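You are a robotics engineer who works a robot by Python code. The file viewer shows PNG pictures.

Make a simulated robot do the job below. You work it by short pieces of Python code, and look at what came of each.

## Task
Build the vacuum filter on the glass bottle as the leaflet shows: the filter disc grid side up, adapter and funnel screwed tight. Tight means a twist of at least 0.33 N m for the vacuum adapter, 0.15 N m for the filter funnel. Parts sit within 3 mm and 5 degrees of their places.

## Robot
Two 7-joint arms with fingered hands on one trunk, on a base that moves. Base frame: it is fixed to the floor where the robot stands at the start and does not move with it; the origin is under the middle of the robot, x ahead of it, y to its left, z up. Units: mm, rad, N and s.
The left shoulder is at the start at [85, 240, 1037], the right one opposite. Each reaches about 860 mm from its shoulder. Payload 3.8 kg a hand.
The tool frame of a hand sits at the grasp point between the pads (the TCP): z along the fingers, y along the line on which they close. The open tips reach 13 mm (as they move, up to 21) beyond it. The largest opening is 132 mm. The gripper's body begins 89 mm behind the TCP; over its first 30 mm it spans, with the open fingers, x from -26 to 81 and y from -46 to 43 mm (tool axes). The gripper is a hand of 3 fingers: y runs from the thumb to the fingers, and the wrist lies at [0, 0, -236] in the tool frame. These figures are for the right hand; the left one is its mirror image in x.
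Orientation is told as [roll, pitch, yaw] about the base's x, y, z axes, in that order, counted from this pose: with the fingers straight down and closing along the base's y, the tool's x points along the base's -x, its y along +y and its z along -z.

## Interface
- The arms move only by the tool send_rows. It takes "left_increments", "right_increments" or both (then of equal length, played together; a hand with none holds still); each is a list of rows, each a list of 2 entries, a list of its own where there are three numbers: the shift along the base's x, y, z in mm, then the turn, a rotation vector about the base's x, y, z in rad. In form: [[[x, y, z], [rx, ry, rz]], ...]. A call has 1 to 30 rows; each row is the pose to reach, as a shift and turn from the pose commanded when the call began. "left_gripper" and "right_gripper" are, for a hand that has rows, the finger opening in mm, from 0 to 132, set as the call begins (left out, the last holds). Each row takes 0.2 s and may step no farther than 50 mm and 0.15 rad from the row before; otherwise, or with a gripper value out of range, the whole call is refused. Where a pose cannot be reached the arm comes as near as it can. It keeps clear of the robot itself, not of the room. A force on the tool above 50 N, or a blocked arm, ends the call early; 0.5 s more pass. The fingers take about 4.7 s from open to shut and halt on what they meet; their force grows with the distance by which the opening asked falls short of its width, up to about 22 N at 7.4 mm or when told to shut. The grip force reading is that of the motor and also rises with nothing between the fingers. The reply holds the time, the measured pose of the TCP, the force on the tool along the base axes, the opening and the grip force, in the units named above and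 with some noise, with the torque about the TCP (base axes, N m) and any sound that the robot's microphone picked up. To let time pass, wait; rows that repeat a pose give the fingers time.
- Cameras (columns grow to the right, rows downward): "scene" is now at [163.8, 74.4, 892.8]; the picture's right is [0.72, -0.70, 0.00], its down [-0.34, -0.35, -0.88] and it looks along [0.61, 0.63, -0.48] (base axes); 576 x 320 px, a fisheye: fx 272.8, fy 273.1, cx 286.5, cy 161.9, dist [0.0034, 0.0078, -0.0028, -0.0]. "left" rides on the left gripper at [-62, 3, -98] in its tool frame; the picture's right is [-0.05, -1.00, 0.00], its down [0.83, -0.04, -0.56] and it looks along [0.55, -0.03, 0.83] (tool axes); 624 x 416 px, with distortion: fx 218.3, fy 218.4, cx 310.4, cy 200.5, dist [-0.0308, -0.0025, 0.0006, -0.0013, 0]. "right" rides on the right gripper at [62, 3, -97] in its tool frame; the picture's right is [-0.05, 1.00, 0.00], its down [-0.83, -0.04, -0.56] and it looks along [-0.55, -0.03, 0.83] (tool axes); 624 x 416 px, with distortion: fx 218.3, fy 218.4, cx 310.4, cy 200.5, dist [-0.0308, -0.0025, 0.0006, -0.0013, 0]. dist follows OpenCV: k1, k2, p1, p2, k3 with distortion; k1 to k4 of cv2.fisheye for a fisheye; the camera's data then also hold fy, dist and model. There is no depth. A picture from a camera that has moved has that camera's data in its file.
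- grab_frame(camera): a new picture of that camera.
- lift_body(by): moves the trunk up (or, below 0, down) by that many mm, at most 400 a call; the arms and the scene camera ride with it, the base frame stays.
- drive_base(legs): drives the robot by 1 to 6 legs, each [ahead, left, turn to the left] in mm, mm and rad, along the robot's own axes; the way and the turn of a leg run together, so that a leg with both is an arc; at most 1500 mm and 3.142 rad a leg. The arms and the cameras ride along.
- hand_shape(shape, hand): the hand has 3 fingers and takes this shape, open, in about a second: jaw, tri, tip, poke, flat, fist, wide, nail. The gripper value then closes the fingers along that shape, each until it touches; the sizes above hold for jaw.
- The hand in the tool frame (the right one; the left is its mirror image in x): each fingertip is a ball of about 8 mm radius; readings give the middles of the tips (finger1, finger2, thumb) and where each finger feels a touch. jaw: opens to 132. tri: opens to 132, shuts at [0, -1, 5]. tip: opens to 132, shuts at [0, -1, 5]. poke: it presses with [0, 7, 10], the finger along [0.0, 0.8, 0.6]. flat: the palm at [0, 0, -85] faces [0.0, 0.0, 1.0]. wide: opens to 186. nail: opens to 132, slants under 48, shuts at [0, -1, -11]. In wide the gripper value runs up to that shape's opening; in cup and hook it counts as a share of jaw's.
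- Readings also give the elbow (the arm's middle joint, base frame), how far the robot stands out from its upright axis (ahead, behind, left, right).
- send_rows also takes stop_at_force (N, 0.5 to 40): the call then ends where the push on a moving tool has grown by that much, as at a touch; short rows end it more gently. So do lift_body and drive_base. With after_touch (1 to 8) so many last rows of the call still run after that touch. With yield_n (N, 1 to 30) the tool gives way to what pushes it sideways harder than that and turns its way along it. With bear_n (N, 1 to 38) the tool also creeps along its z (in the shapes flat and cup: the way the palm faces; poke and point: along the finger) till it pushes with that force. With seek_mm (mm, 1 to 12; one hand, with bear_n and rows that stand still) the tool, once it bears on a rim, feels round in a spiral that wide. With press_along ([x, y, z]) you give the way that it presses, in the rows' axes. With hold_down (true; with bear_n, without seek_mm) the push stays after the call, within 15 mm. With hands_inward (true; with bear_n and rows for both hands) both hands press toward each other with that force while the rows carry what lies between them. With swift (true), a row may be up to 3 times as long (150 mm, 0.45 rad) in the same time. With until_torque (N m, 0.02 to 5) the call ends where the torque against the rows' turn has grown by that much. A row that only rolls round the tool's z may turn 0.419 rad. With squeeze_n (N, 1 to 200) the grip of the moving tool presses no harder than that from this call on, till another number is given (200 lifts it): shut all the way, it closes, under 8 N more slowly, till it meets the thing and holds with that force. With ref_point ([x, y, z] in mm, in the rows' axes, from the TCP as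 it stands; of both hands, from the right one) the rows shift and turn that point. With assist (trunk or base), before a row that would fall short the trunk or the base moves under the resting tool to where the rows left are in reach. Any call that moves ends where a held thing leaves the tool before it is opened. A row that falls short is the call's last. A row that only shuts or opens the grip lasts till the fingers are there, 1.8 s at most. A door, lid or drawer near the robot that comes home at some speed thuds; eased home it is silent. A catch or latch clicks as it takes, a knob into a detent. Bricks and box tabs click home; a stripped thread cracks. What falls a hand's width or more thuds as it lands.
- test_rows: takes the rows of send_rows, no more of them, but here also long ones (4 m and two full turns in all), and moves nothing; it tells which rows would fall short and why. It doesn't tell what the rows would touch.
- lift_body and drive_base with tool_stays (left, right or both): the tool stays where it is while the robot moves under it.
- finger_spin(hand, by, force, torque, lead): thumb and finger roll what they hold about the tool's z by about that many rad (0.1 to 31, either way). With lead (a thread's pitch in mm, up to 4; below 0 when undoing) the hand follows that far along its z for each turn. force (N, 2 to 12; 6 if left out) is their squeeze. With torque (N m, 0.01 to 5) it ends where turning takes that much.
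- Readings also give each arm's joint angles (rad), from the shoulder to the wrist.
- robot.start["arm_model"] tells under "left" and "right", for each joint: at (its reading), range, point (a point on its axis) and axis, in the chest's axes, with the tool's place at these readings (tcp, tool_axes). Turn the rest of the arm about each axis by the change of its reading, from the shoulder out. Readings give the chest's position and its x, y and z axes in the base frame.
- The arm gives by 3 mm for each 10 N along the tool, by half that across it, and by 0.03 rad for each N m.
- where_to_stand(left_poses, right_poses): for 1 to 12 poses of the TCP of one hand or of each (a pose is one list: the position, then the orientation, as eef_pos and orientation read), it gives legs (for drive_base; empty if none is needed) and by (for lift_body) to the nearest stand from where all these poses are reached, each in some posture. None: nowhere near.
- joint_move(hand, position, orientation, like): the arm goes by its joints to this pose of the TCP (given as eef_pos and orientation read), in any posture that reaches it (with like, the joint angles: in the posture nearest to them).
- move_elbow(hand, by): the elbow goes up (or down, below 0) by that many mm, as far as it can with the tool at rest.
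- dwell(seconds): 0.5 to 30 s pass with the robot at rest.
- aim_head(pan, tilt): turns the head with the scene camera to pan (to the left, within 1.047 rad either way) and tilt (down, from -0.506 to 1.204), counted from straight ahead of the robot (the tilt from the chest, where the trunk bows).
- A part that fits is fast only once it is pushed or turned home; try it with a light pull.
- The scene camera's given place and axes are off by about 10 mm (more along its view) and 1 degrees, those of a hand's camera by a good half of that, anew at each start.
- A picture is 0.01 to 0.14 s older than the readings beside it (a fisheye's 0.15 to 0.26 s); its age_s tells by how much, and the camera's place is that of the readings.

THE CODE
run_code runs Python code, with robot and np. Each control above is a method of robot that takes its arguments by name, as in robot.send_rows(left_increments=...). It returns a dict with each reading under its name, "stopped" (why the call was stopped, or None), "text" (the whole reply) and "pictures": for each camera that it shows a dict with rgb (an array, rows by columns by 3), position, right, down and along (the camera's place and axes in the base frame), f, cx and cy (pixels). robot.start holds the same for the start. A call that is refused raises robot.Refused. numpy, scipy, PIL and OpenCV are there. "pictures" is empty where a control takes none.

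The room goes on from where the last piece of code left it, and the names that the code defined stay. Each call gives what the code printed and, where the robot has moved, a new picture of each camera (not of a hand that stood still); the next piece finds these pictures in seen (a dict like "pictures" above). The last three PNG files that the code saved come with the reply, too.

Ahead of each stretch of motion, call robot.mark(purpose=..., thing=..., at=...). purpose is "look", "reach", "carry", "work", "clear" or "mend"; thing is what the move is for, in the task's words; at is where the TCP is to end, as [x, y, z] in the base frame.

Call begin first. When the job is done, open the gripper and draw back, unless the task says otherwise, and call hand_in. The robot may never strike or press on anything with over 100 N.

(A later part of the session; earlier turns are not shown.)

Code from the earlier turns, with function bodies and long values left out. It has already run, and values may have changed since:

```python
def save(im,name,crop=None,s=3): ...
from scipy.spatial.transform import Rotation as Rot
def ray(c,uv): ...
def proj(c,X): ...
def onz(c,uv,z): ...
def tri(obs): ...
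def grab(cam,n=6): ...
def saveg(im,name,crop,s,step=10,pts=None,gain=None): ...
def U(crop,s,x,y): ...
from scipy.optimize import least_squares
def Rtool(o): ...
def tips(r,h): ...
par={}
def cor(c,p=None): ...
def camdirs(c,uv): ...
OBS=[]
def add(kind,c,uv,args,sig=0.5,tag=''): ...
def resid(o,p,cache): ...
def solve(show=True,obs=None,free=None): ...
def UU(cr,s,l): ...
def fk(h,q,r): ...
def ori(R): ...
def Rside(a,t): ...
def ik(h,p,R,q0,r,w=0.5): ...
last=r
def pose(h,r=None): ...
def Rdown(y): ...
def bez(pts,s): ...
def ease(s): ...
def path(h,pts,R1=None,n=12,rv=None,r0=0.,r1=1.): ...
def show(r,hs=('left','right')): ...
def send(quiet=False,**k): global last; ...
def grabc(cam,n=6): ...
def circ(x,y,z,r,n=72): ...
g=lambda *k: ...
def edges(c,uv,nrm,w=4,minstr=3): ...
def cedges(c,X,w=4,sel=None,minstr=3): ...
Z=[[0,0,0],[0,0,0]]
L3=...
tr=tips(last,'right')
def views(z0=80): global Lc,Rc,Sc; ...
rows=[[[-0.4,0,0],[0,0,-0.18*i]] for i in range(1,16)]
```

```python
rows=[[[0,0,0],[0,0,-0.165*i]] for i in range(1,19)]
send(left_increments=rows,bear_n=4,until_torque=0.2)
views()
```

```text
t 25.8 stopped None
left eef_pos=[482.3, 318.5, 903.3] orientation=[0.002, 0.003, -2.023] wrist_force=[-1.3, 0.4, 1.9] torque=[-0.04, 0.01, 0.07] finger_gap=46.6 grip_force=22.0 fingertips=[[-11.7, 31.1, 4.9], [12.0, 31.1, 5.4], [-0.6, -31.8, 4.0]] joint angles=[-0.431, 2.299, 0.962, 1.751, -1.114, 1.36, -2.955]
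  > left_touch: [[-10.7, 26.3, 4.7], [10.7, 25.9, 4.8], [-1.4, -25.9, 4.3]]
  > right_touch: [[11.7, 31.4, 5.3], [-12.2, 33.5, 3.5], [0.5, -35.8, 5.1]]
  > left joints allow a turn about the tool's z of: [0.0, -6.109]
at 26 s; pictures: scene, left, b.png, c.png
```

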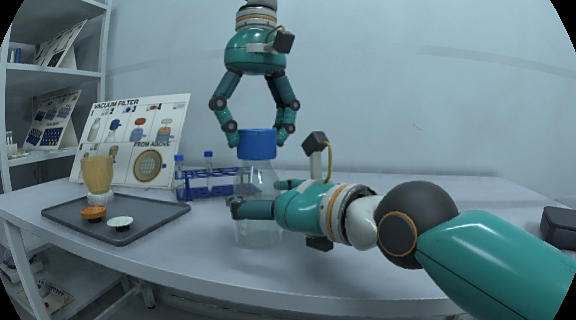

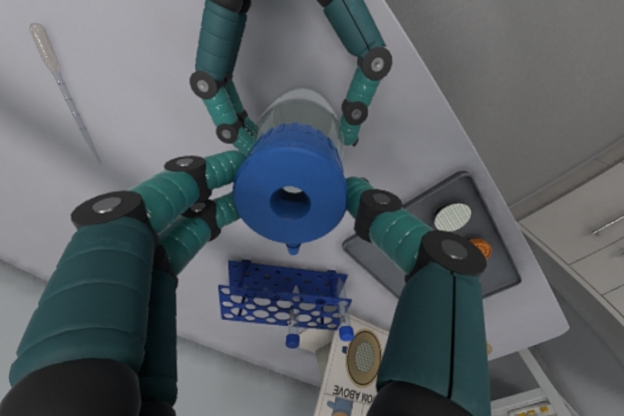

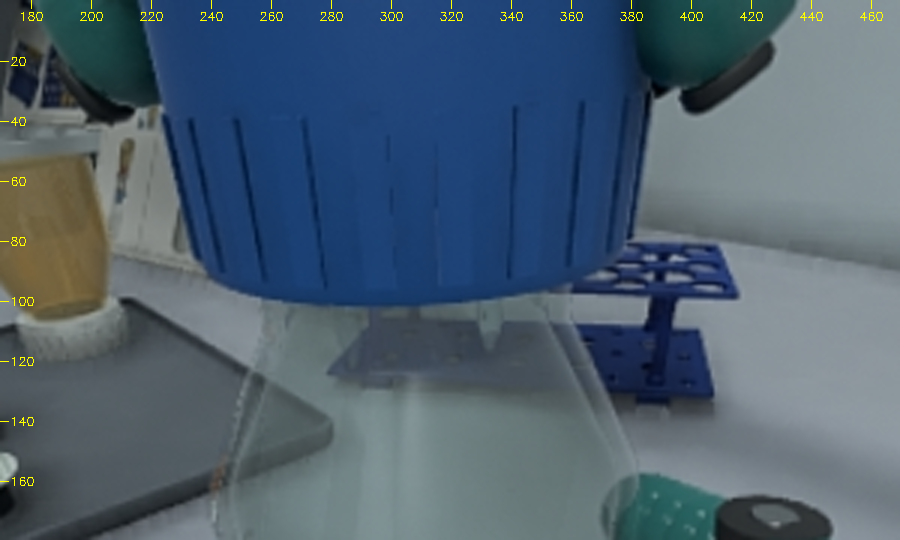

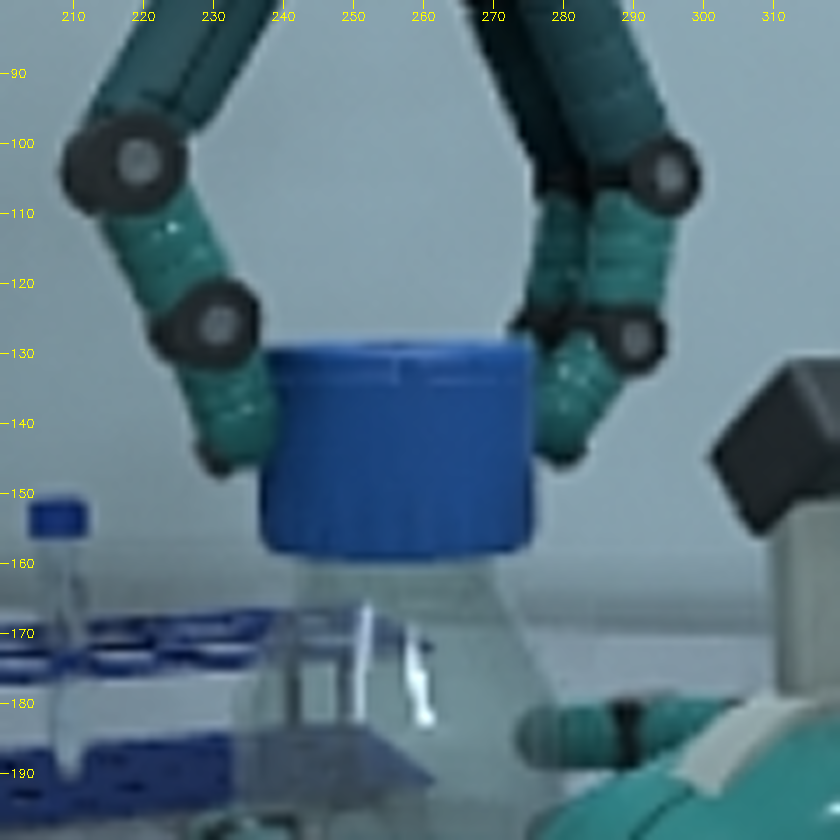

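```python
def regrip(back,target,lift,opening):
    p,R=pose('left');d=np.array(target)-p
    m=int(np.ceil((back-0.7)/0.4))
    ang=[0,0.1,0.35]+list(0.35+(back-0.7)*np.arange(1,m+1)/m)+[back-.1,back]
    zz=[0,lift*.6,lift]+[lift]*m+[lift*.5,0]
    return [[(d*a/back+[0,0,z]).tolist(),[0,0,float(a)]] for a,z in zip(ang,zz)]
rows=regrip(5.7,[483.2,319,903.3],22,68)
robot.mark(purpose='work',thing='vacuum adapter',at=[483,319,903])
send(left_increments=[Z],left_gripper=66,quiet=True)
try:
    send(left_increments=rows[1:])
except robot.Refused as e: print(e)
views()
```

```text
row 2 steps farther than a row can; nothing moved
at 27 s; pictures: scene, left, b.png, c.png
```

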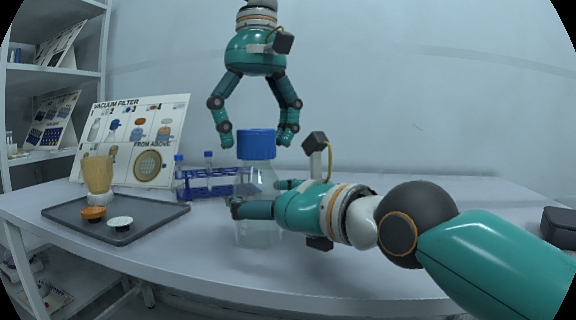

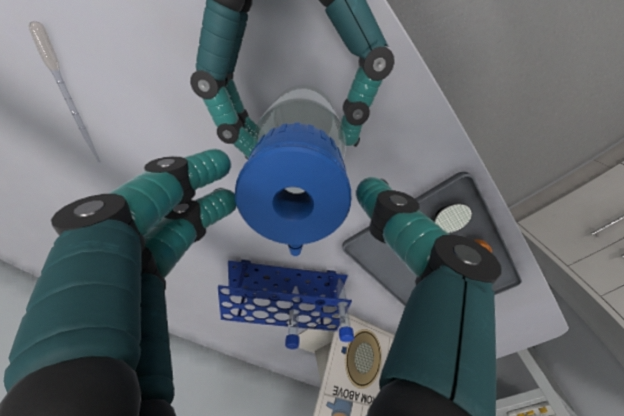

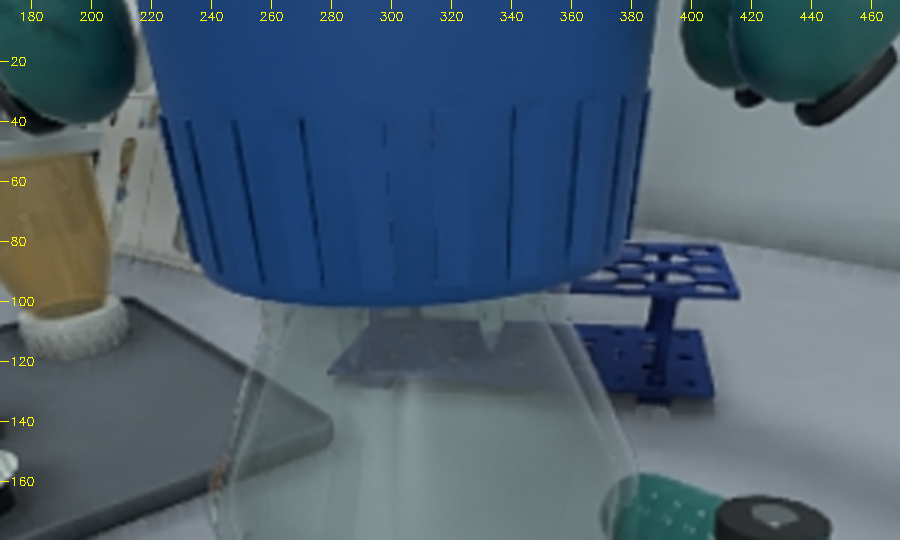

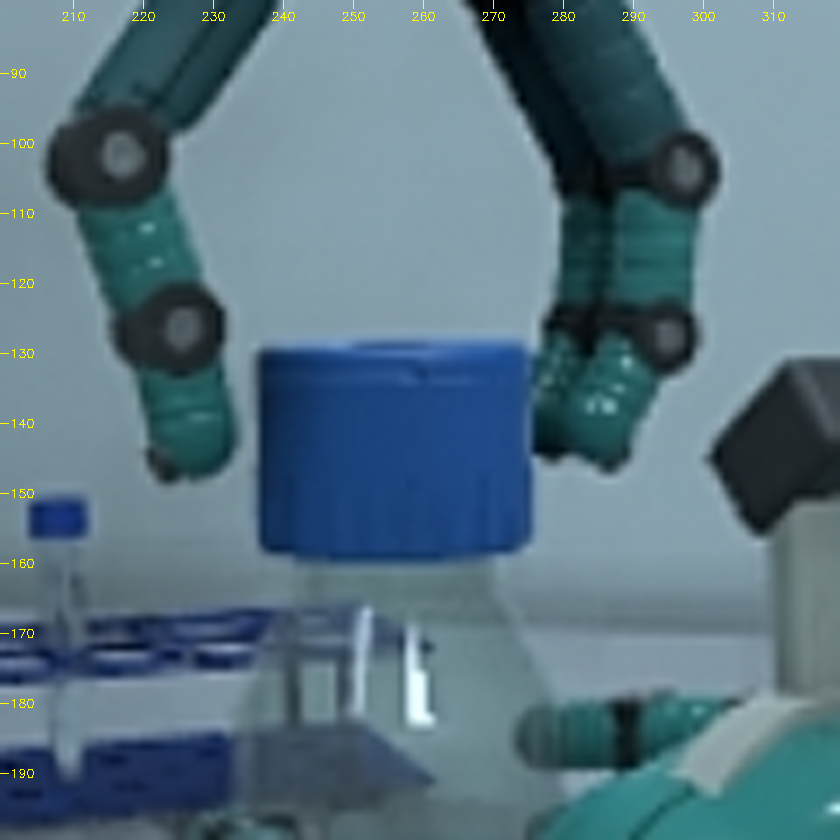

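```python
def fitcirc(c,x,y,z,r,w=5,n=24,sel=None,fixz=True,fixr=False,minstr=3):
    v=np.array([x,y,z,r],float);fr=[0,1]+([] if fixz else [2])+([] if fixr else [3])
    for ww in (w,3):
        e=cedges(c,circ(*v,n),ww,sel,minstr);o=dict(kind='circ',c=c,d=camdirs(c,e))
        def F(u):
            t=v.copy();t[fr]=u;o['args']=list(t);return resid(o,par,{})
        s=least_squares(F,v[fr],loss='cauchy',f_scale=.6);v[fr]=s.x
    return v.round(2),round(float(np.median(np.abs(s.fun))),2),len(e)
show(last,['left'])
print(fitcirc(Lc,483,319,913.5,9.6))
def regrip(back,target,lift):
    p,R=pose('left');d=np.array(target)-p
    m=int(np.ceil((back-0.48)/0.4))
    rows=[[(d*.5+[0,0,lift*.5]).tolist(),[0,0,.1]],[(d+[0,0,lift]).tolist(),[0,0,.24]]]
    rows+=[[(d+[0,0,lift]).tolist(),[0,0,.24+(back-.48)*i/m]] for i in range(1,m+1)]
    return rows+[[(d+[0,0,lift*.5]).tolist(),[0,0,back-.1]],[d.tolist(),[0,0,back]]]
send(left_increments=regrip(5.7,[483,319,903.3],22))
Lc=grabc('left');print(fitcirc(Lc,483,319,913.5,9.6))
```

```text
t 27.1 stopped None
left eef_pos=[484.2, 319.4, 902.8] orientation=[0.0, 0.003, -2.019] wrist_force=[1.3, -0.1, -1.1] torque=[-0.04, -0.02, 0.05] finger_gap=65.4 grip_force=0.0 fingertips=[[-12.1, 40.8, 5.3], [11.8, 39.8, 4.8], [-0.3, -42.0, 3.4]] joint angles=[-0.433, 2.3, 0.962, 1.751, -1.114, 1.358, -2.951]
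  > left_mean force: [-0.72, -0.03, 1.21]
  > right_mean force: [0.48, -0.16, 0.24]
  > right_touch: [[10.9, 32.2, 5.1], [-12.1, 32.4, 4.1], [0.6, -36.0, 4.9]]
  > left joints allow a turn about the tool's z of: [0.0, -6.109]
(array([485.05, 320.23, 913.5 ,   9.76]), 0.22, 24)
t 31.2 stopped None
left eef_pos=[481.5, 319.5, 902.6] orientation=[-0.005, 0.005, -2.607] wrist_force=[0.7, 0.2, 0.9] torque=[0.01, 0.03, 0.0] finger_gap=65.6 grip_force=0.0 fingertips=[[-12.1, 40.8, 5.3], [12.1, 40.5, 5.5], [-0.3, -42.0, 3.4]] joint angles=[-0.113, 2.442, 0.508, 1.775, -0.913, 1.182, 2.637]
  > right_touch: [[10.9, 31.7, 5.2], [-12.2, 32.5, 4.2], [-0.2, -35.8, 5.1]]
  > left joints allow a turn about the tool's z of: [5.76, -0.349]
(array([485.24, 318.79, 913.5 ,   9.7 ]), 0.29, 24)
at 31 s; pictures: scene, left
```

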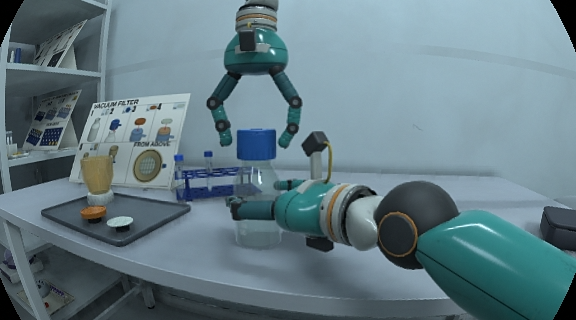

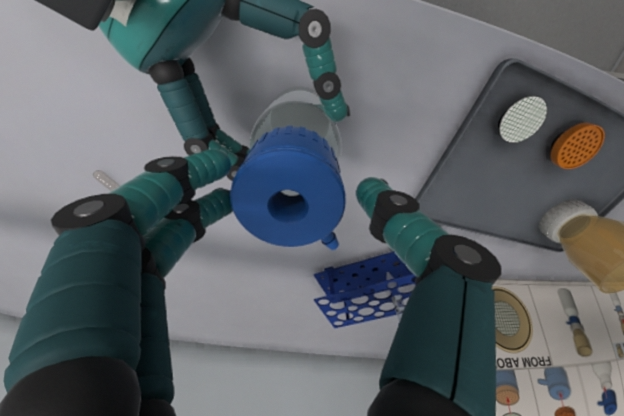

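```python
send(left_increments=[[[3,-0.2,0],[0,0,0]]]*4,left_gripper=0)
rows=[[[0,0,0],[0,0,-0.12*i]] for i in range(1,25)]
send(left_increments=rows,bear_n=4,until_torque=0.2)
views()
```

```text
t 32.5 stopped None
left eef_pos=[486.1, 319.0, 902.2] orientation=[-0.005, 0.003, -2.609] wrist_force=[1.7, 0.7, 0.1] torque=[0.02, -0.02, -0.04] finger_gap=46.4 grip_force=21.9 fingertips=[[-12.6, 30.6, 5.2], [12.1, 28.7, 5.2], [0.0, -32.7, 3.7]] joint angles=[-0.127, 2.454, 0.513, 1.759, -0.906, 1.178, 2.625]
  > left_mean force: [0.22, 0.25, -0.53]
  > left_touch: [[-10.8, 25.6, 5.1], [8.8, 24.1, 4.8], [-0.3, -26.9, 3.8]]
  > right_mean force: [-0.05, -0.21, -0.15]
  > right_touch: [[11.0, 32.2, 5.0], [-11.3, 33.1, 3.0], [0.5, -36.0, 5.4]]
  > left joints allow a turn about the tool's z of: [5.76, -0.349]
t 37.7 stopped None
left eef_pos=[483.8, 318.9, 900.4] orientation=[-0.002, 0.001, 0.797] wrist_force=[-3.8, -1.9, 3.4] torque=[-0.02, 0.03, 0.03] finger_gap=45.6 grip_force=21.6 fingertips=[[-12.6, 30.6, 5.2], [12.1, 28.7, 5.2], [0.1, -31.4, 4.4]] joint angles=[-0.323, 2.34, 0.805, 1.752, -1.051, 1.297, -0.166]
  > left_touch: [[-11.6, 26.5, 5.2], [9.8, 24.0, 5.1], [-1.2, -26.8, 4.7]]
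  > right_touch: [[11.6, 32.8, 5.0], [-12.4, 32.5, 3.3], [0.8, -36.6, 5.3]]
  > left joints allow a turn about the tool's z of: [2.793, -3.316]
at 38 s; pictures: scene, left, b.png, c.png
```

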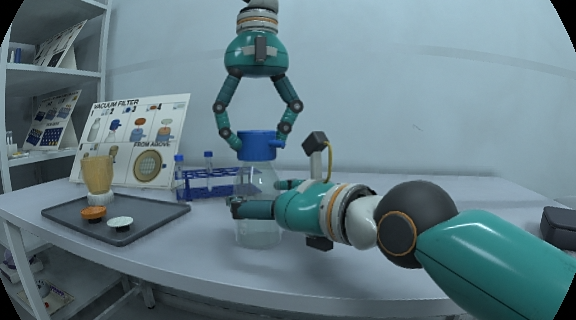

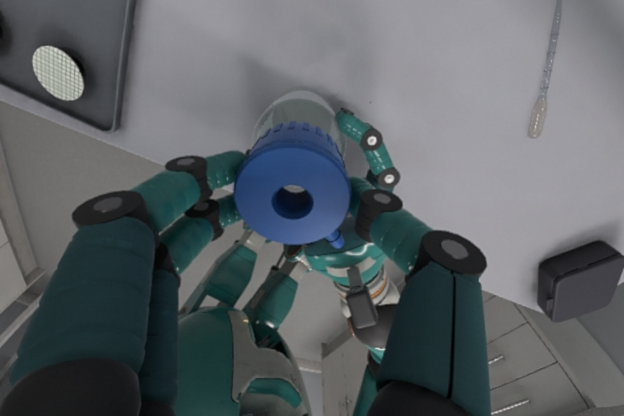

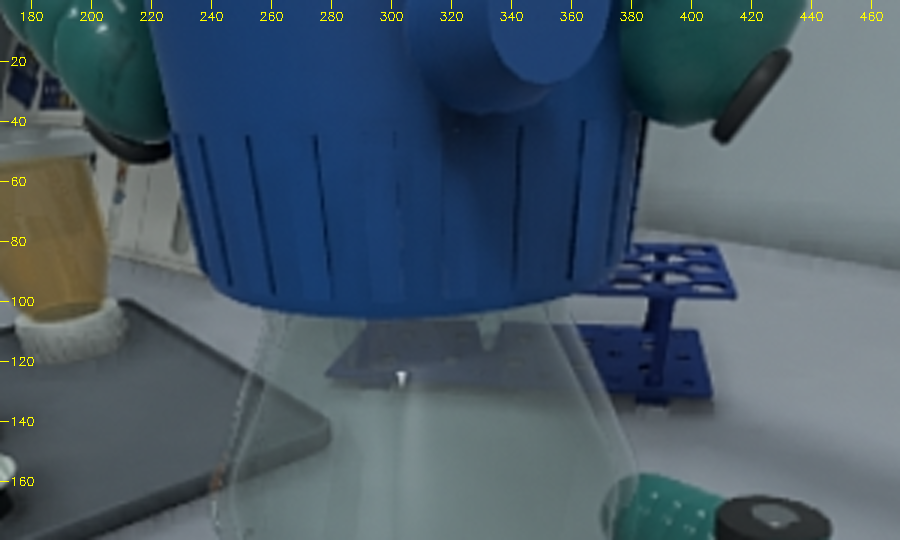

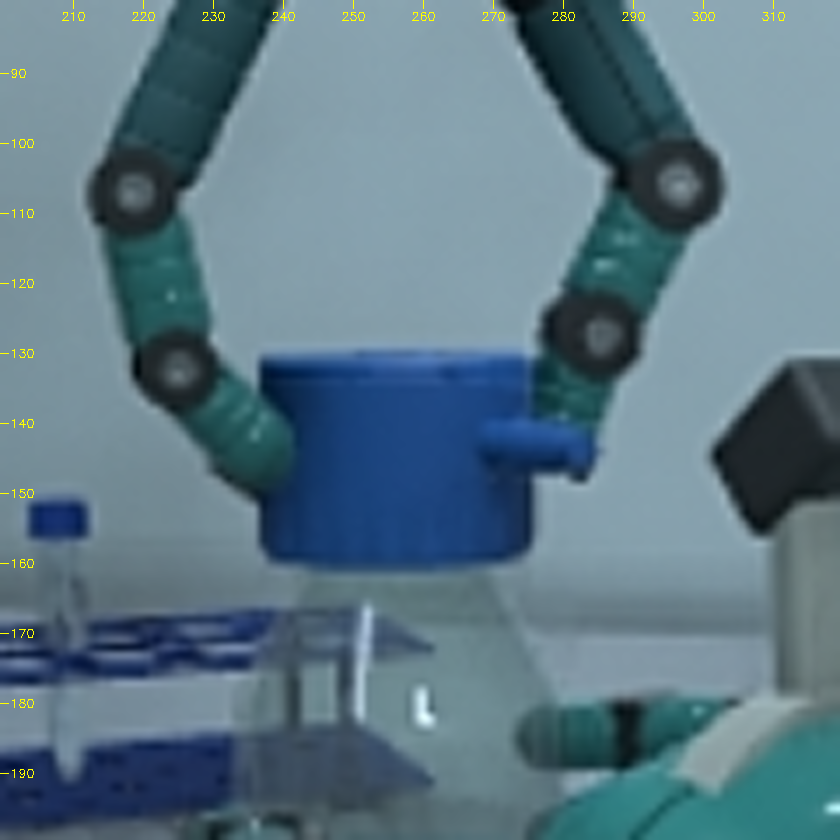

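```python
rows=[[[0,0,0],[0,0,-0.1*i]] for i in range(1,28)]
send(left_increments=rows,bear_n=4,until_torque=0.2);show(last,['right'])
views()
```

```text
t 39.8 stopped stopped in row 8 (left hand): the torque grew by the amount asked; the commanded pose is now the measured one
left eef_pos=[483.4, 319.2, 900.1] orientation=[-0.001, 0.004, 0.148] wrist_force=[-1.5, -0.7, 1.6] torque=[-0.05, 0.02, 0.02] finger_gap=45.6 grip_force=22.1 fingertips=[[-12.6, 30.6, 5.2], [12.1, 28.7, 5.2], [0.1, -31.4, 4.4]] joint angles=[-0.353, 2.33, 0.845, 1.752, -1.066, 1.312, -0.806]
  > left_touch: [[-11.5, 26.2, 5.2], [9.9, 23.8, 5.9], [-1.1, -26.5, 4.4]]
  > right_touch: [[11.3, 31.4, 3.4], [-12.4, 33.1, 4.5], [0.6, -35.8, 4.9]]
  > left joints allow a turn about the tool's z of: [2.269, -4.014]
  > stopped in row 8 (left hand): the torque grew by the amount asked; the commanded pose is now the measured one
t 39.8 stopped stopped in row 8 (left hand): the torque grew by the amount asked; the commanded pose is now the measured one
right eef_pos=[485.9, 313.6, 817.9] orientation=[-0.036, 1.448, -1.933] wrist_force=[1.1, 0.6, 0.2] torque=[0.06, 0.04, 0.03] finger_gap=62.4 grip_force=21.7 fingertips=[[12.1, 36.9, 4.3], [-11.8, 38.3, 4.6], [0.3, -41.9, 4.1]] joint angles=[1.222, 0.089, -0.859, 1.464, 0.648, -0.37, 1.508]
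  > left_touch: [[-11.5, 26.2, 5.2], [9.9, 23.8, 5.9], [-1.1, -26.5, 4.4]]
  > right_touch: [[11.3, 31.4, 3.4], [-12.4, 33.1, 4.5], [0.6, -35.8, 4.9]]
  > left joints allow a turn about the tool's z of: [2.269, -4.014]
  > stopped in row 8 (left hand): the torque grew by the amount asked; the commanded pose is now the measured one
at 40 s; pictures: scene, left, b.png, c.png
```

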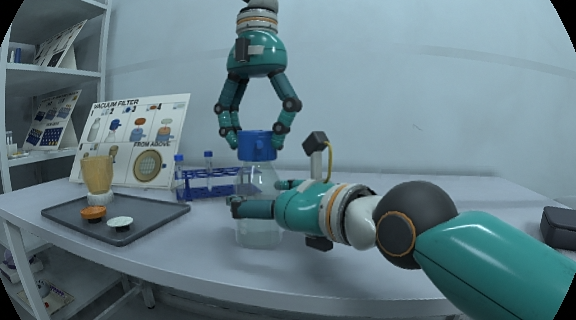

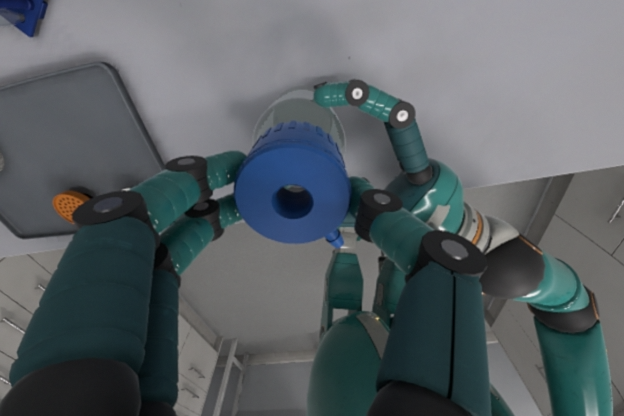

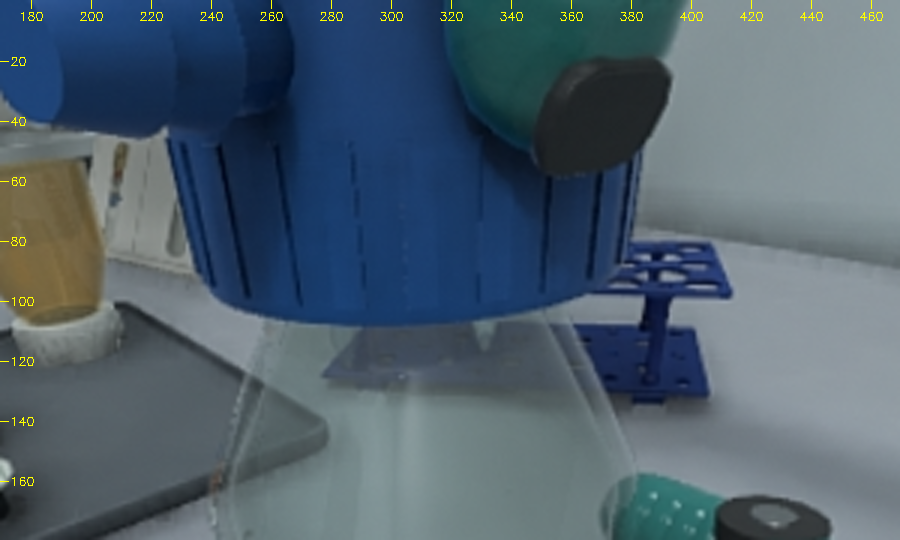

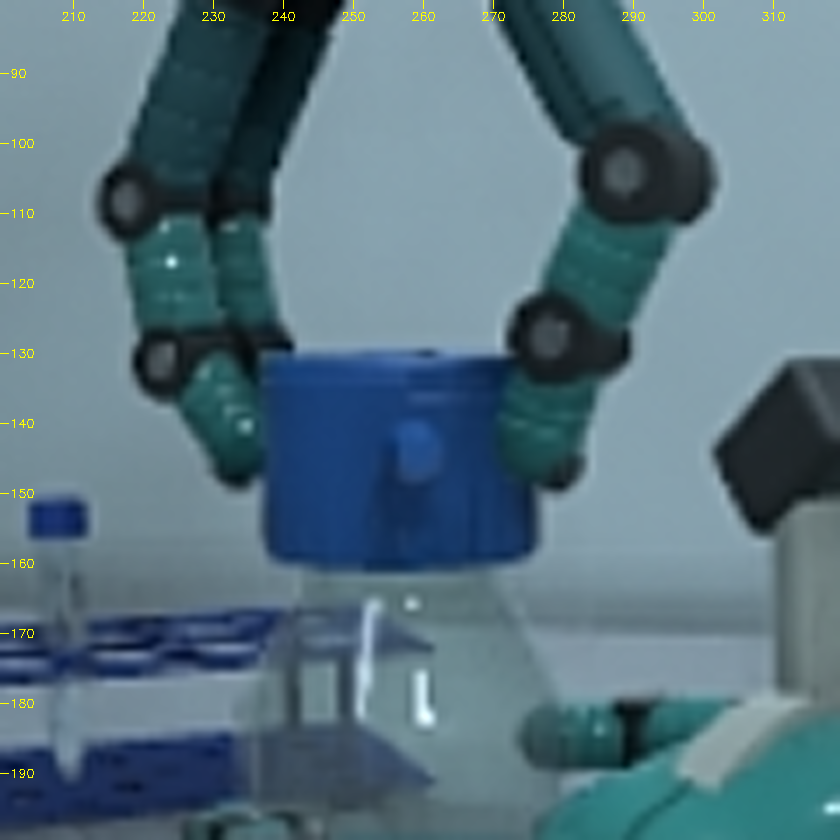

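```python
Sa,Ra=Sc,Rc
rows=[[[0,0,0],[0,0,-0.02*i]] for i in range(1,16)]
send(left_increments=rows,until_torque=0.44);show(last,['right'])
views()
```

```text
t 43.1 stopped stopped in row 7 (left hand): the torque grew by the amount asked; the commanded pose is now the measured one
left eef_pos=[484.3, 318.4, 900.6] orientation=[-0.001, 0.005, 0.045] wrist_force=[-0.2, 0.1, -0.6] torque=[-0.06, 0.0, 0.28] finger_gap=45.5 grip_force=22.6 fingertips=[[-12.6, 30.6, 5.2], [12.1, 28.7, 5.2], [0.1, -31.4, 4.4]] joint angles=[-0.358, 2.328, 0.85, 1.751, -1.068, 1.314, -0.909]
  > left_touch: [[-10.8, 25.5, 4.6], [10.5, 23.7, 4.7], [-0.7, -27.2, 4.4]]
  > right_touch: [[11.3, 32.2, 4.3], [-12.4, 32.4, 4.2], [-0.1, -36.7, 5.3]]
  > left joints allow a turn about the tool's z of: [2.094, -4.014]
  > stopped in row 7 (left hand): the torque grew by the amount asked; the commanded pose is now the measured one
t 43.1 stopped stopped in row 7 (left hand): the torque grew by the amount asked; the commanded pose is now the measured one
right eef_pos=[488.0, 314.7, 819.1] orientation=[-0.039, 1.449, -1.954] wrist_force=[-0.6, 0.1, 0.6] torque=[-0.02, 0.02, -0.26] finger_gap=62.4 grip_force=21.9 fingertips=[[12.1, 36.9, 4.3], [-11.8, 37.1, 5.0], [-0.3, -43.1, 3.7]] joint angles=[1.199, 0.066, -0.836, 1.468, 0.602, -0.387, 1.515]
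  > left_touch: [[-10.8, 25.5, 4.6], [10.5, 23.7, 4.7], [-0.7, -27.2, 4.4]]
  > right_touch: [[11.3, 32.2, 4.3], [-12.4, 32.4, 4.2], [-0.1, -36.7, 5.3]]
  > left joints allow a turn about the tool's z of: [2.094, -4.014]
  > stopped in row 7 (left hand): the torque grew by the amount asked; the commanded pose is now the measured one
at 43 s; pictures: scene, left, b.png, c.png
```

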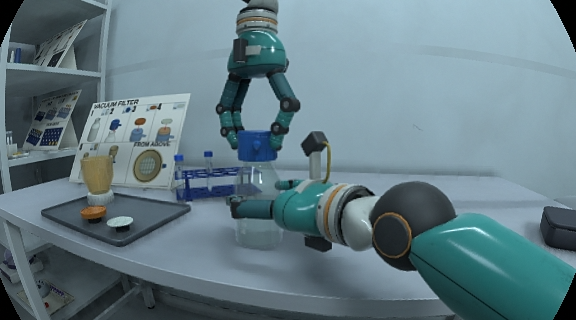

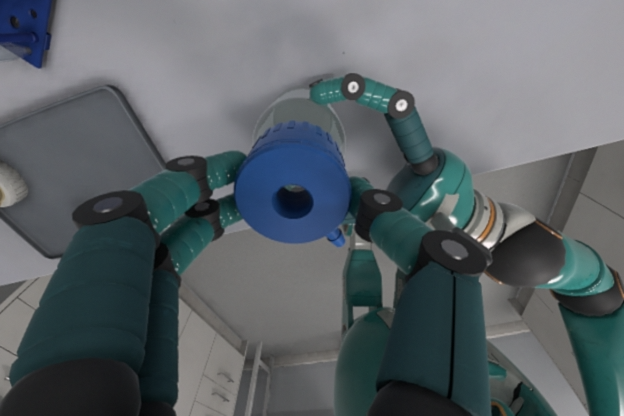

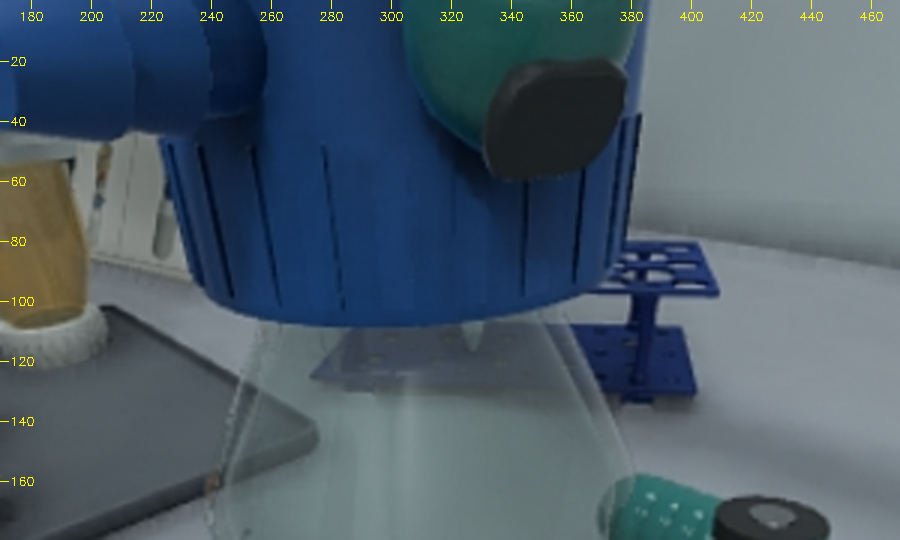

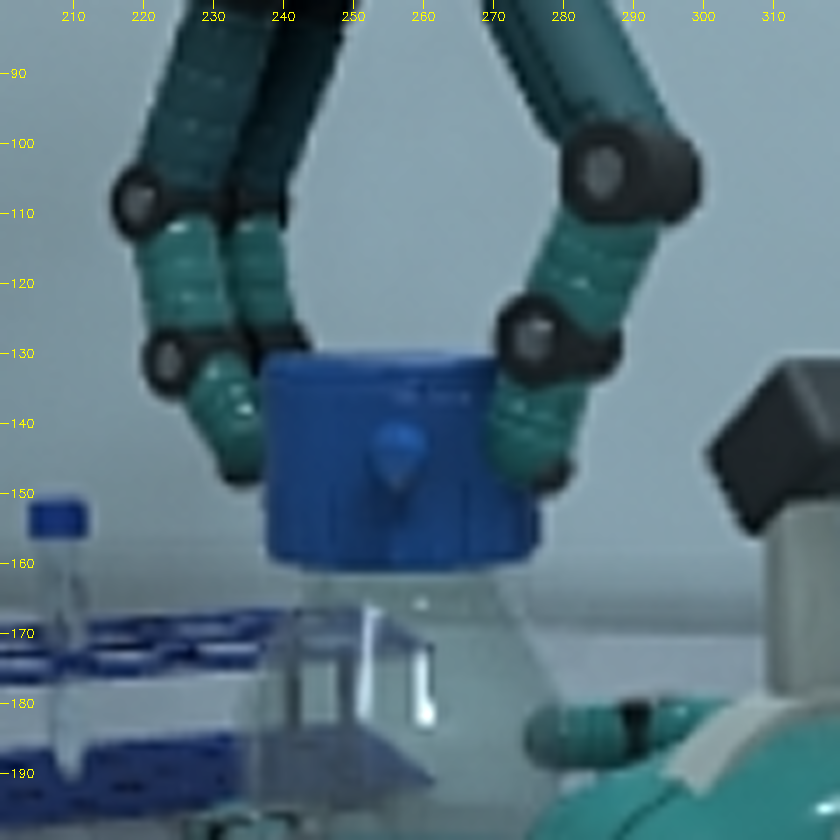

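```python
rows=[[[0,0,0],[0,0,-0.012]],[[0,0,0],[0,0,-0.024]],[[0,0,0],[0,0,-0.024]]]
send(left_increments=rows);show(last,['right'])
print([ (lambda q:(q.get('left_torque'),q.get('right_torque')))(robot.grab_frame(camera='scene')) for i in range(4)])
```

```text
t 43.7 stopped None
left eef_pos=[484.3, 318.4, 900.5] orientation=[-0.001, 0.005, 0.024] wrist_force=[-0.5, -0.9, 0.1] torque=[0.01, 0.0, 0.4] finger_gap=45.5 grip_force=22.1 fingertips=[[-12.6, 30.6, 5.2], [12.1, 28.7, 5.2], [0.1, -31.4, 4.4]] joint angles=[-0.36, 2.328, 0.85, 1.749, -1.068, 1.316, -0.934]
  > left_touch: [[-10.7, 25.8, 4.9], [10.0, 24.0, 4.3], [-1.4, -27.0, 3.7]]
  > right_touch: [[11.5, 32.1, 4.5], [-11.6, 32.8, 3.8], [0.4, -36.8, 5.1]]
  > left joints allow a turn about the tool's z of: [2.094, -4.014]
t 43.7 stopped None
right eef_pos=[488.4, 314.7, 819.0] orientation=[-0.027, 1.448, -1.948] wrist_force=[-0.5, 0.5, 0.6] torque=[0.0, -0.03, -0.43] finger_gap=62.4 grip_force=22.0 fingertips=[[12.1, 36.9, 4.3], [-11.8, 37.1, 5.0], [-0.3, -43.1, 3.7]] joint angles=[1.197, 0.065, -0.833, 1.468, 0.597, -0.389, 1.515]
  > left_touch: [[-10.7, 25.8, 4.9], [10.0, 24.0, 4.3], [-1.4, -27.0, 3.7]]
  > right_touch: [[11.5, 32.1, 4.5], [-11.6, 32.8, 3.8], [0.4, -36.8, 5.1]]
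  > left joints allow a turn about the tool's z of: [2.094, -4.014]
[(None, None), (None, None), (None, None), (None, None)]
at 44 s; pictures: scene
```

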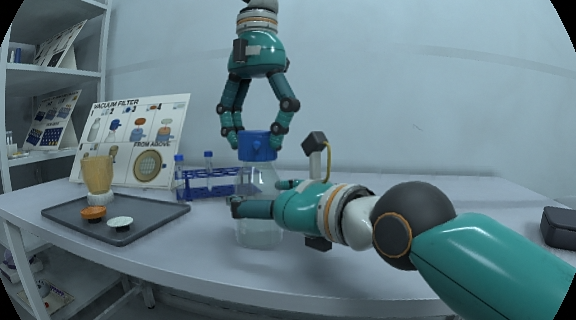

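```python
robot.mark(purpose='clear',thing='vacuum adapter',at=[484,318,900])
send(left_increments=[Z],left_gripper=68)
L4=grabc('left');print(fitcirc(L4,485,319,911,9.6))
YW=-0.87
robot.mark(purpose='reach',thing='orange filter support',at=[321,591,815])
rows=path('left',[[484,318,990],[440,420,970],[321,590.7,900],[321,590.7,815]],Rdown(YW),n=17,r0=.15,r1=.9)
t=robot.test_rows(left_increments=rows);print(t['text'],np.array(rows)[:5,0])
if 'every row' in t['text']:
    send(left_increments=rows)
    L5,R5,S5=grabc('left'),grabc('right'),grabc('scene')
    saveg(L5,'a.png',(200,80,400,260),5,20,pts=proj(cor(L5),circ(*g('ox','oy','oz','orr'))));saveg(R5,'b.png',(100,60,220,200),7,10);saveg(S5,'c.png',(200,110,320,260),6,10)
```

```text
t 44.9 stopped None
left eef_pos=[484.4, 318.3, 900.5] orientation=[-0.004, 0.003, 0.01] wrist_force=[-0.2, -0.2, 0.2] torque=[0.0, 0.0, 0.0] finger_gap=67.6 grip_force=0.1 fingertips=[[-12.3, 41.7, 5.0], [11.5, 41.9, 4.8], [0.1, -43.8, 4.3]] joint angles=[-0.36, 2.328, 0.852, 1.751, -1.068, 1.316, -0.944]
  > left_mean force: [-0.18, -0.17, 0.18]
  > right_mean force: [0.04, -0.13, 0.2]
  > right_touch: [[10.3, 31.6, 4.1], [-12.2, 32.0, 4.0], [-0.3, -37.1, 5.7]]
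  > left joints allow a turn about the tool's z of: [2.094, -4.014]
(array([486.  , 320.04, 911.  ,   9.66]), 0.11, 24)
every row is in reach
left fingertips at the last pose, as now bent (base frame): [[361.0, 609.0, 810.0], [345.0, 628.0, 810.0], [288.0, 564.0, 811.0]] [[ -0.369   0.679  11.547]
 [ -1.766   3.565  24.028]
 [ -4.8     9.781  35.843]
 [-10.064  20.248  45.588]
 [-18.027  35.527  52.159]]
t 48.7 stopped None
left eef_pos=[320.8, 591.9, 815.1] orientation=[0.002, 0.001, -0.872] wrist_force=[-0.1, 0.8, 0.0] torque=[0.01, 0.04, 0.0] finger_gap=67.5 grip_force=0.1 fingertips=[[-12.3, 41.7, 5.0], [11.5, 41.9, 4.8], [0.1, -43.8, 4.3]] joint angles=[-0.321, 1.396, 0.899, 1.784, -1.614, 1.665, -2.435]
  > right_touch: [[11.1, 32.6, 3.9], [-12.7, 32.2, 3.6], [-0.1, -37.8, 5.1]]
  > left joints allow a turn about the tool's z of: [0.524, -5.411]
at 49 s; pictures: scene, left, a.png, b.png, c.png
```

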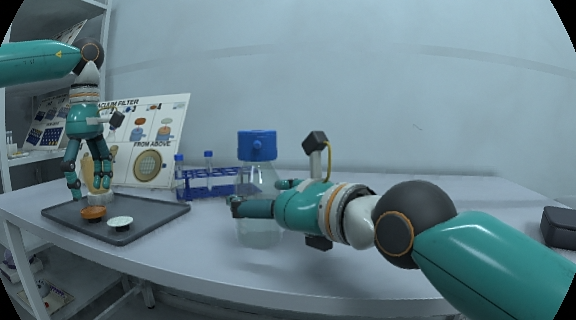

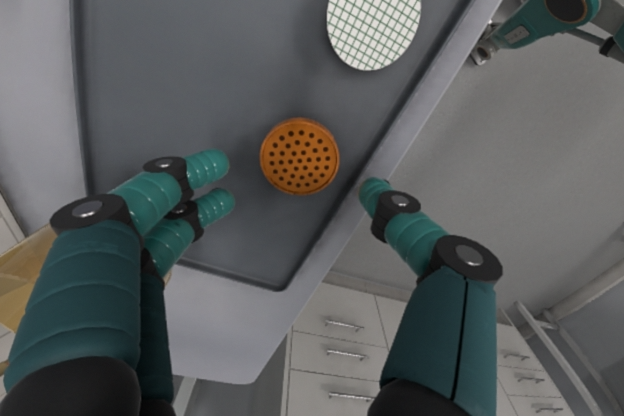

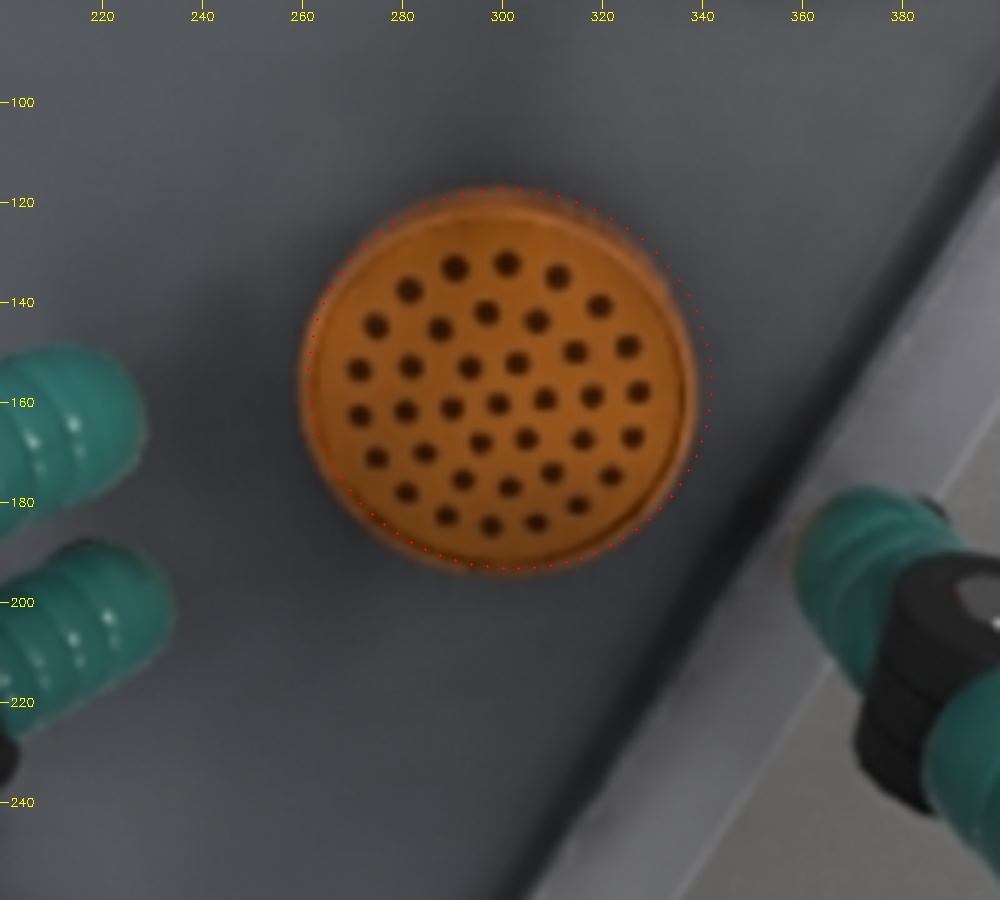

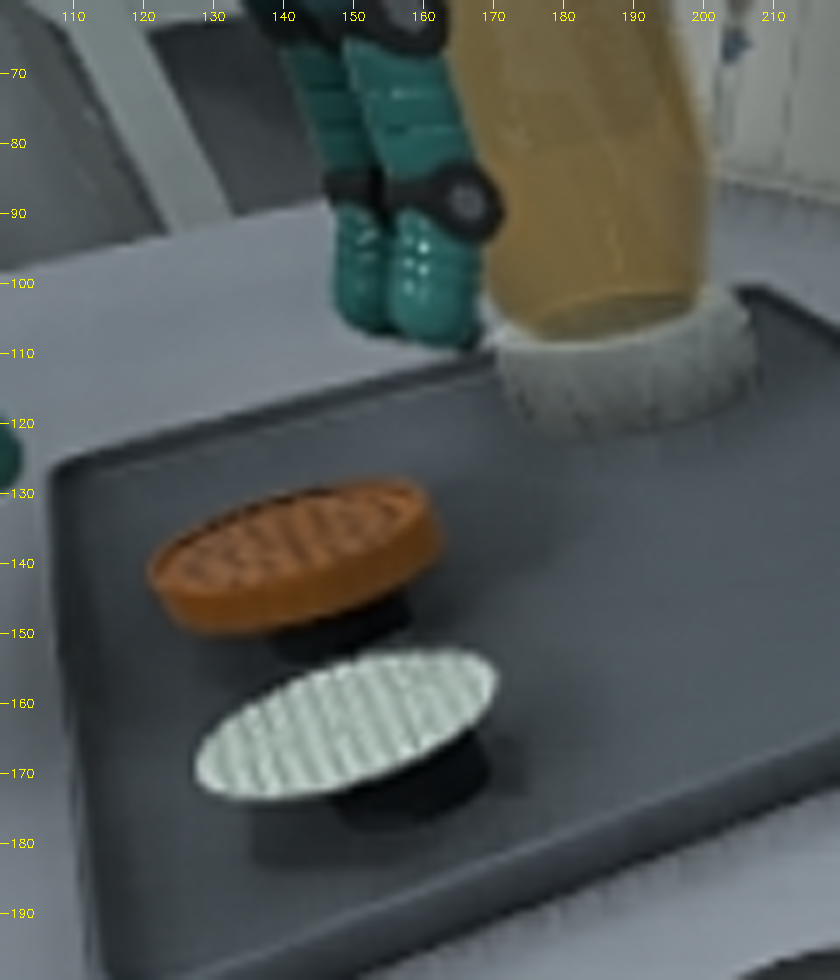

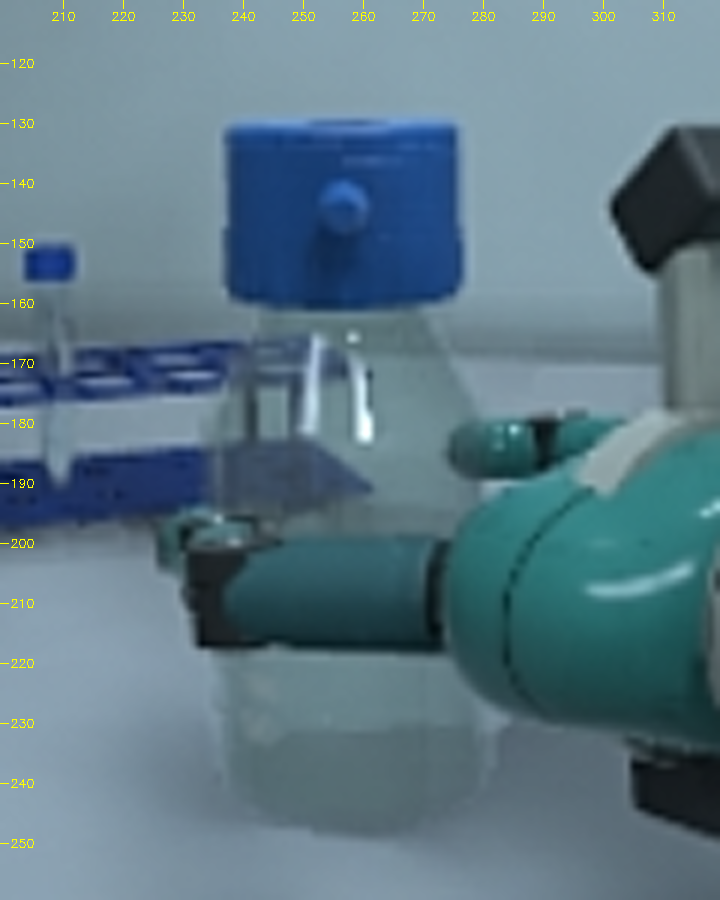

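```python
par['ofz']=774.
add('pt',L5,U((200,80),5,499,404),['ox','oy','ofz'],.3,'L5o')
for o in OBS:
    if o['tag']=='L0o': o['args']=['ox','oy','ofz']
add('pt',L3,U((470,70),5,462,320),['ox','oy','ofz'],.4,'L3o')
add('circ',L5,UU((200,80),5,[(299,390),(325,485),(400,553),(495,577),(590,555),(670,485),(699,395)]),['ox','oy','oz','orr'],.6,'L5oc')
add('circ',L5,cedges(L5,circ(*g('dx','dy','dz','dr'),18),6),['dx','dy','dz','dr'],1,'L5d')
add('circ',R5,cedges(R5,circ(*g('dx','dy','dz','dr'),12),3),['dx','dy',lambda p:p['dz']-.5,'dr'],1,'R5d')
add('circ',R5,UU((100,60),7,[(147,575),(200,522),(290,487),(370,477),(428,492)]),['ox','oy','oz','orr'],.6,'R5o')
par['obz']=767.
add('circ',R5,UU((100,60),7,[(215,635),(300,622),(390,590),(440,555)]),['ox','oy','obz','orr'],.6,'R5ob')
tl=tips(last,'left');add('pt',R5,U((100,60),7,433,302),tl[0],.5,'R5f1')
solve()
print(fitcirc(L5,*g('dx','dy','dz','dr')),onz(cor(L5),U((200,80),5,499,404),par['ofz']))
```

```text
s0=0.2(0.9)  s1=1.9(1.1)  s2=17.7(0.8)  s3=-4.9(2.5)  s4=1.3(2.2)  s5=-0.5(1.2)  l0=9.0(0.3)  l1=1.9(0.4)  l2=1.6(0.5)  l3=1.1(1.3)  l4=-0.3(1.1)  l5=-7.0(1.0)  r0=-3.6(0.5)  r1=-0.4(0.6)  r2=-3.2(0.5)  r3=1.2(1.9)  r4=5.2(1.0)  r5=0.2(1.1)  tipr=8.4(0.3)  dx=345.3(0.2)  dy=508.7(0.2)  dz=770.1(0.5)  dr=24.1(0.1)  ox=321.2(0.3)  oy=592.0(0.4)  oz=775.3(0.7)  orr=27.0(0.2)  ax=424.3(0.2)  ay=590.2(0.2)  az=792.5(0.5)  ar=27.1(0.1)  ah=9.6(0.1)  t1x=531.3(0.7)  t1y=590.7(0.9)  t1z=848.5(0.7)  t2x=610.6(1.7)  t2y=581.0(2.8)  t2z=848.4(0.8)  bx=484.0(0.6)  by=317.7(0.7)  br=33.7(0.3)  bz=887.6(0.7)  nr=20.8(0.2)  tz=752.4(0.8)  fx=376.7(0.4)  fy=719.2(1.1)  fz=856.2(1.1)  fr=40.3(0.4)  cr=33.1(0.7)  cz=777.1(2.4)  trz=753.9(0.9)  b2x=483.6(0.6)  b2y=319.3(0.6)  hx=481.2(0.7)  hy=316.5(0.4)  hz=943.6(1.0)  ofz=774.3(1.0)  obz=767.0(0.8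)
S1f1:0.10  S1f2:0.47  S1th:0.22  L0f1:2.77  L0f2:1.76  R0f1:1.20  R0f2:1.49  L0d:0.21  R0d:0.31  S1d:0.13  S0d:0.26  L0o:0.30  S1o:0.06  S0o:0.12  L0oc:0.30  R0oc:0.38  L0a:0.23  L0ah:0.18  R0a:0.56  R0ah:0.13  S1a:0.58  S0a:0.31  R0t1:0.15  S1t1:0.21  S0t1:0.09  R0t2:0.29  S1t2:0.19  S0t2:0.04  S1b:0.52  S1n:0.66  S0b:0.51  S0n:0.62  S1top:0.69  S0top:0.04  S1bot:0.58  R0bot:0.43  L0b:0.29  L0fr:0.27  S1ft:0.05  S0ft:0.20  S1fr:0.05  S1c:0.03  S0c:0.35  L0c:0.27  L0cb:0.37  S1ab:0.15  R0ab:0.32  L1a:0.43  L1ah:0.20  L1d:0.39  L1f1:1.54  L1f2:2.38  L1th:1.77  R1f1:2.21  R1f2:2.26  R1th:2.19  S2f1:0.55  S2f2:0.28  S2th:0.66  S2lth:0.48  R1lth:0.68  R1b:0.94  R1n:0.70  R1bot:0.56  R1a:0.36  R1d:0.20  R1o:0.20  R1t1:0.15  R1t2:0.04  L1t1:1.40  L2a:1.14  L2ah:0.29  L2d:0.24  R2d:0.69  R2b:3.05  R2n:1.23  R2top:1.23  R2t1:0.52  R2t2:0.20  L3d:0.17  L3rth:1.46  S3n:0.39  R3n:2.27  L3b:1.14  L3bot:1.42  S3a:0.89  L3ah:0.64  L3a:0.60  L5o:0.13  L3o:0.14  L5oc:0.49  L5d:0.40  R5d:0.33  R5o:0.50  R5ob:0.07  R5f1:0.44
(array([345.45, 508.91, 770.09,  23.88]), 0.04, 13) [321.042 592.049 774.334]
at 49 s; pictures: none, as the robot has not moved
```

```python
CMD=np.array([321,590.7,815.])
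def go(pts,R1=None,n=6,rv=None,r0=0.,r1=1.,test=False,**k):
    global CMD
    _,Rr=pose('left')
    if rv is None: rv=np.zeros(3) if R1 is None else Rot.from_matrix(R1@Rr.T).as_rotvec()
    rv=np.array(rv,float)
    rows=[[(bez([CMD]+list(pts),ease(i/n))-CMD).tolist(),(rv*ease((i/n-r0)/(r1-r0))).tolist()] for i in range(1,n+1)]
    if test:
        t=robot.test_rows(left_increments=rows)['text']
        if 'every row' not in t: raise Exception(t)
    send(left_increments=rows,**k)
    CMD=np.array(pts[-1],float) if not last['stopped'] else pose('left')[0]
robot.mark(purpose='reach',thing='orange filter support',at=[321,592,777])
go([[320.8,591.7,777.2]],n=5,left_gripper=62)
Lc,Rc=grabc('left'),grabc('right')
saveg(Lc,'a.png',(190,100,400,260),5,20,pts=proj(cor(Lc),circ(*g('ox','oy','oz','orr'))));saveg(Rc,'b.png',(80,80,220,200),7,10)
```

```text
t 50.1 stopped None
left eef_pos=[319.9, 592.6, 777.5] orientation=[0.004, 0.0, -0.871] wrist_force=[-0.1, 0.1, 0.8] torque=[-0.02, 0.03, 0.01] finger_gap=61.8 grip_force=0.1 fingertips=[[-12.5, 38.8, 5.6], [11.9, 38.8, 5.1], [0.5, -39.4, 3.4]] joint angles=[-0.305, 1.381, 0.787, 1.778, -1.651, 1.571, -2.44]
  > right_touch: [[11.1, 32.4, 4.0], [-11.9, 32.5, 4.1], [-0.2, -37.5, 4.9]]
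  > left joints allow a turn about the tool's z of: [0.524, -5.411]
at 50 s; pictures: scene, left, a.png, b.png
```

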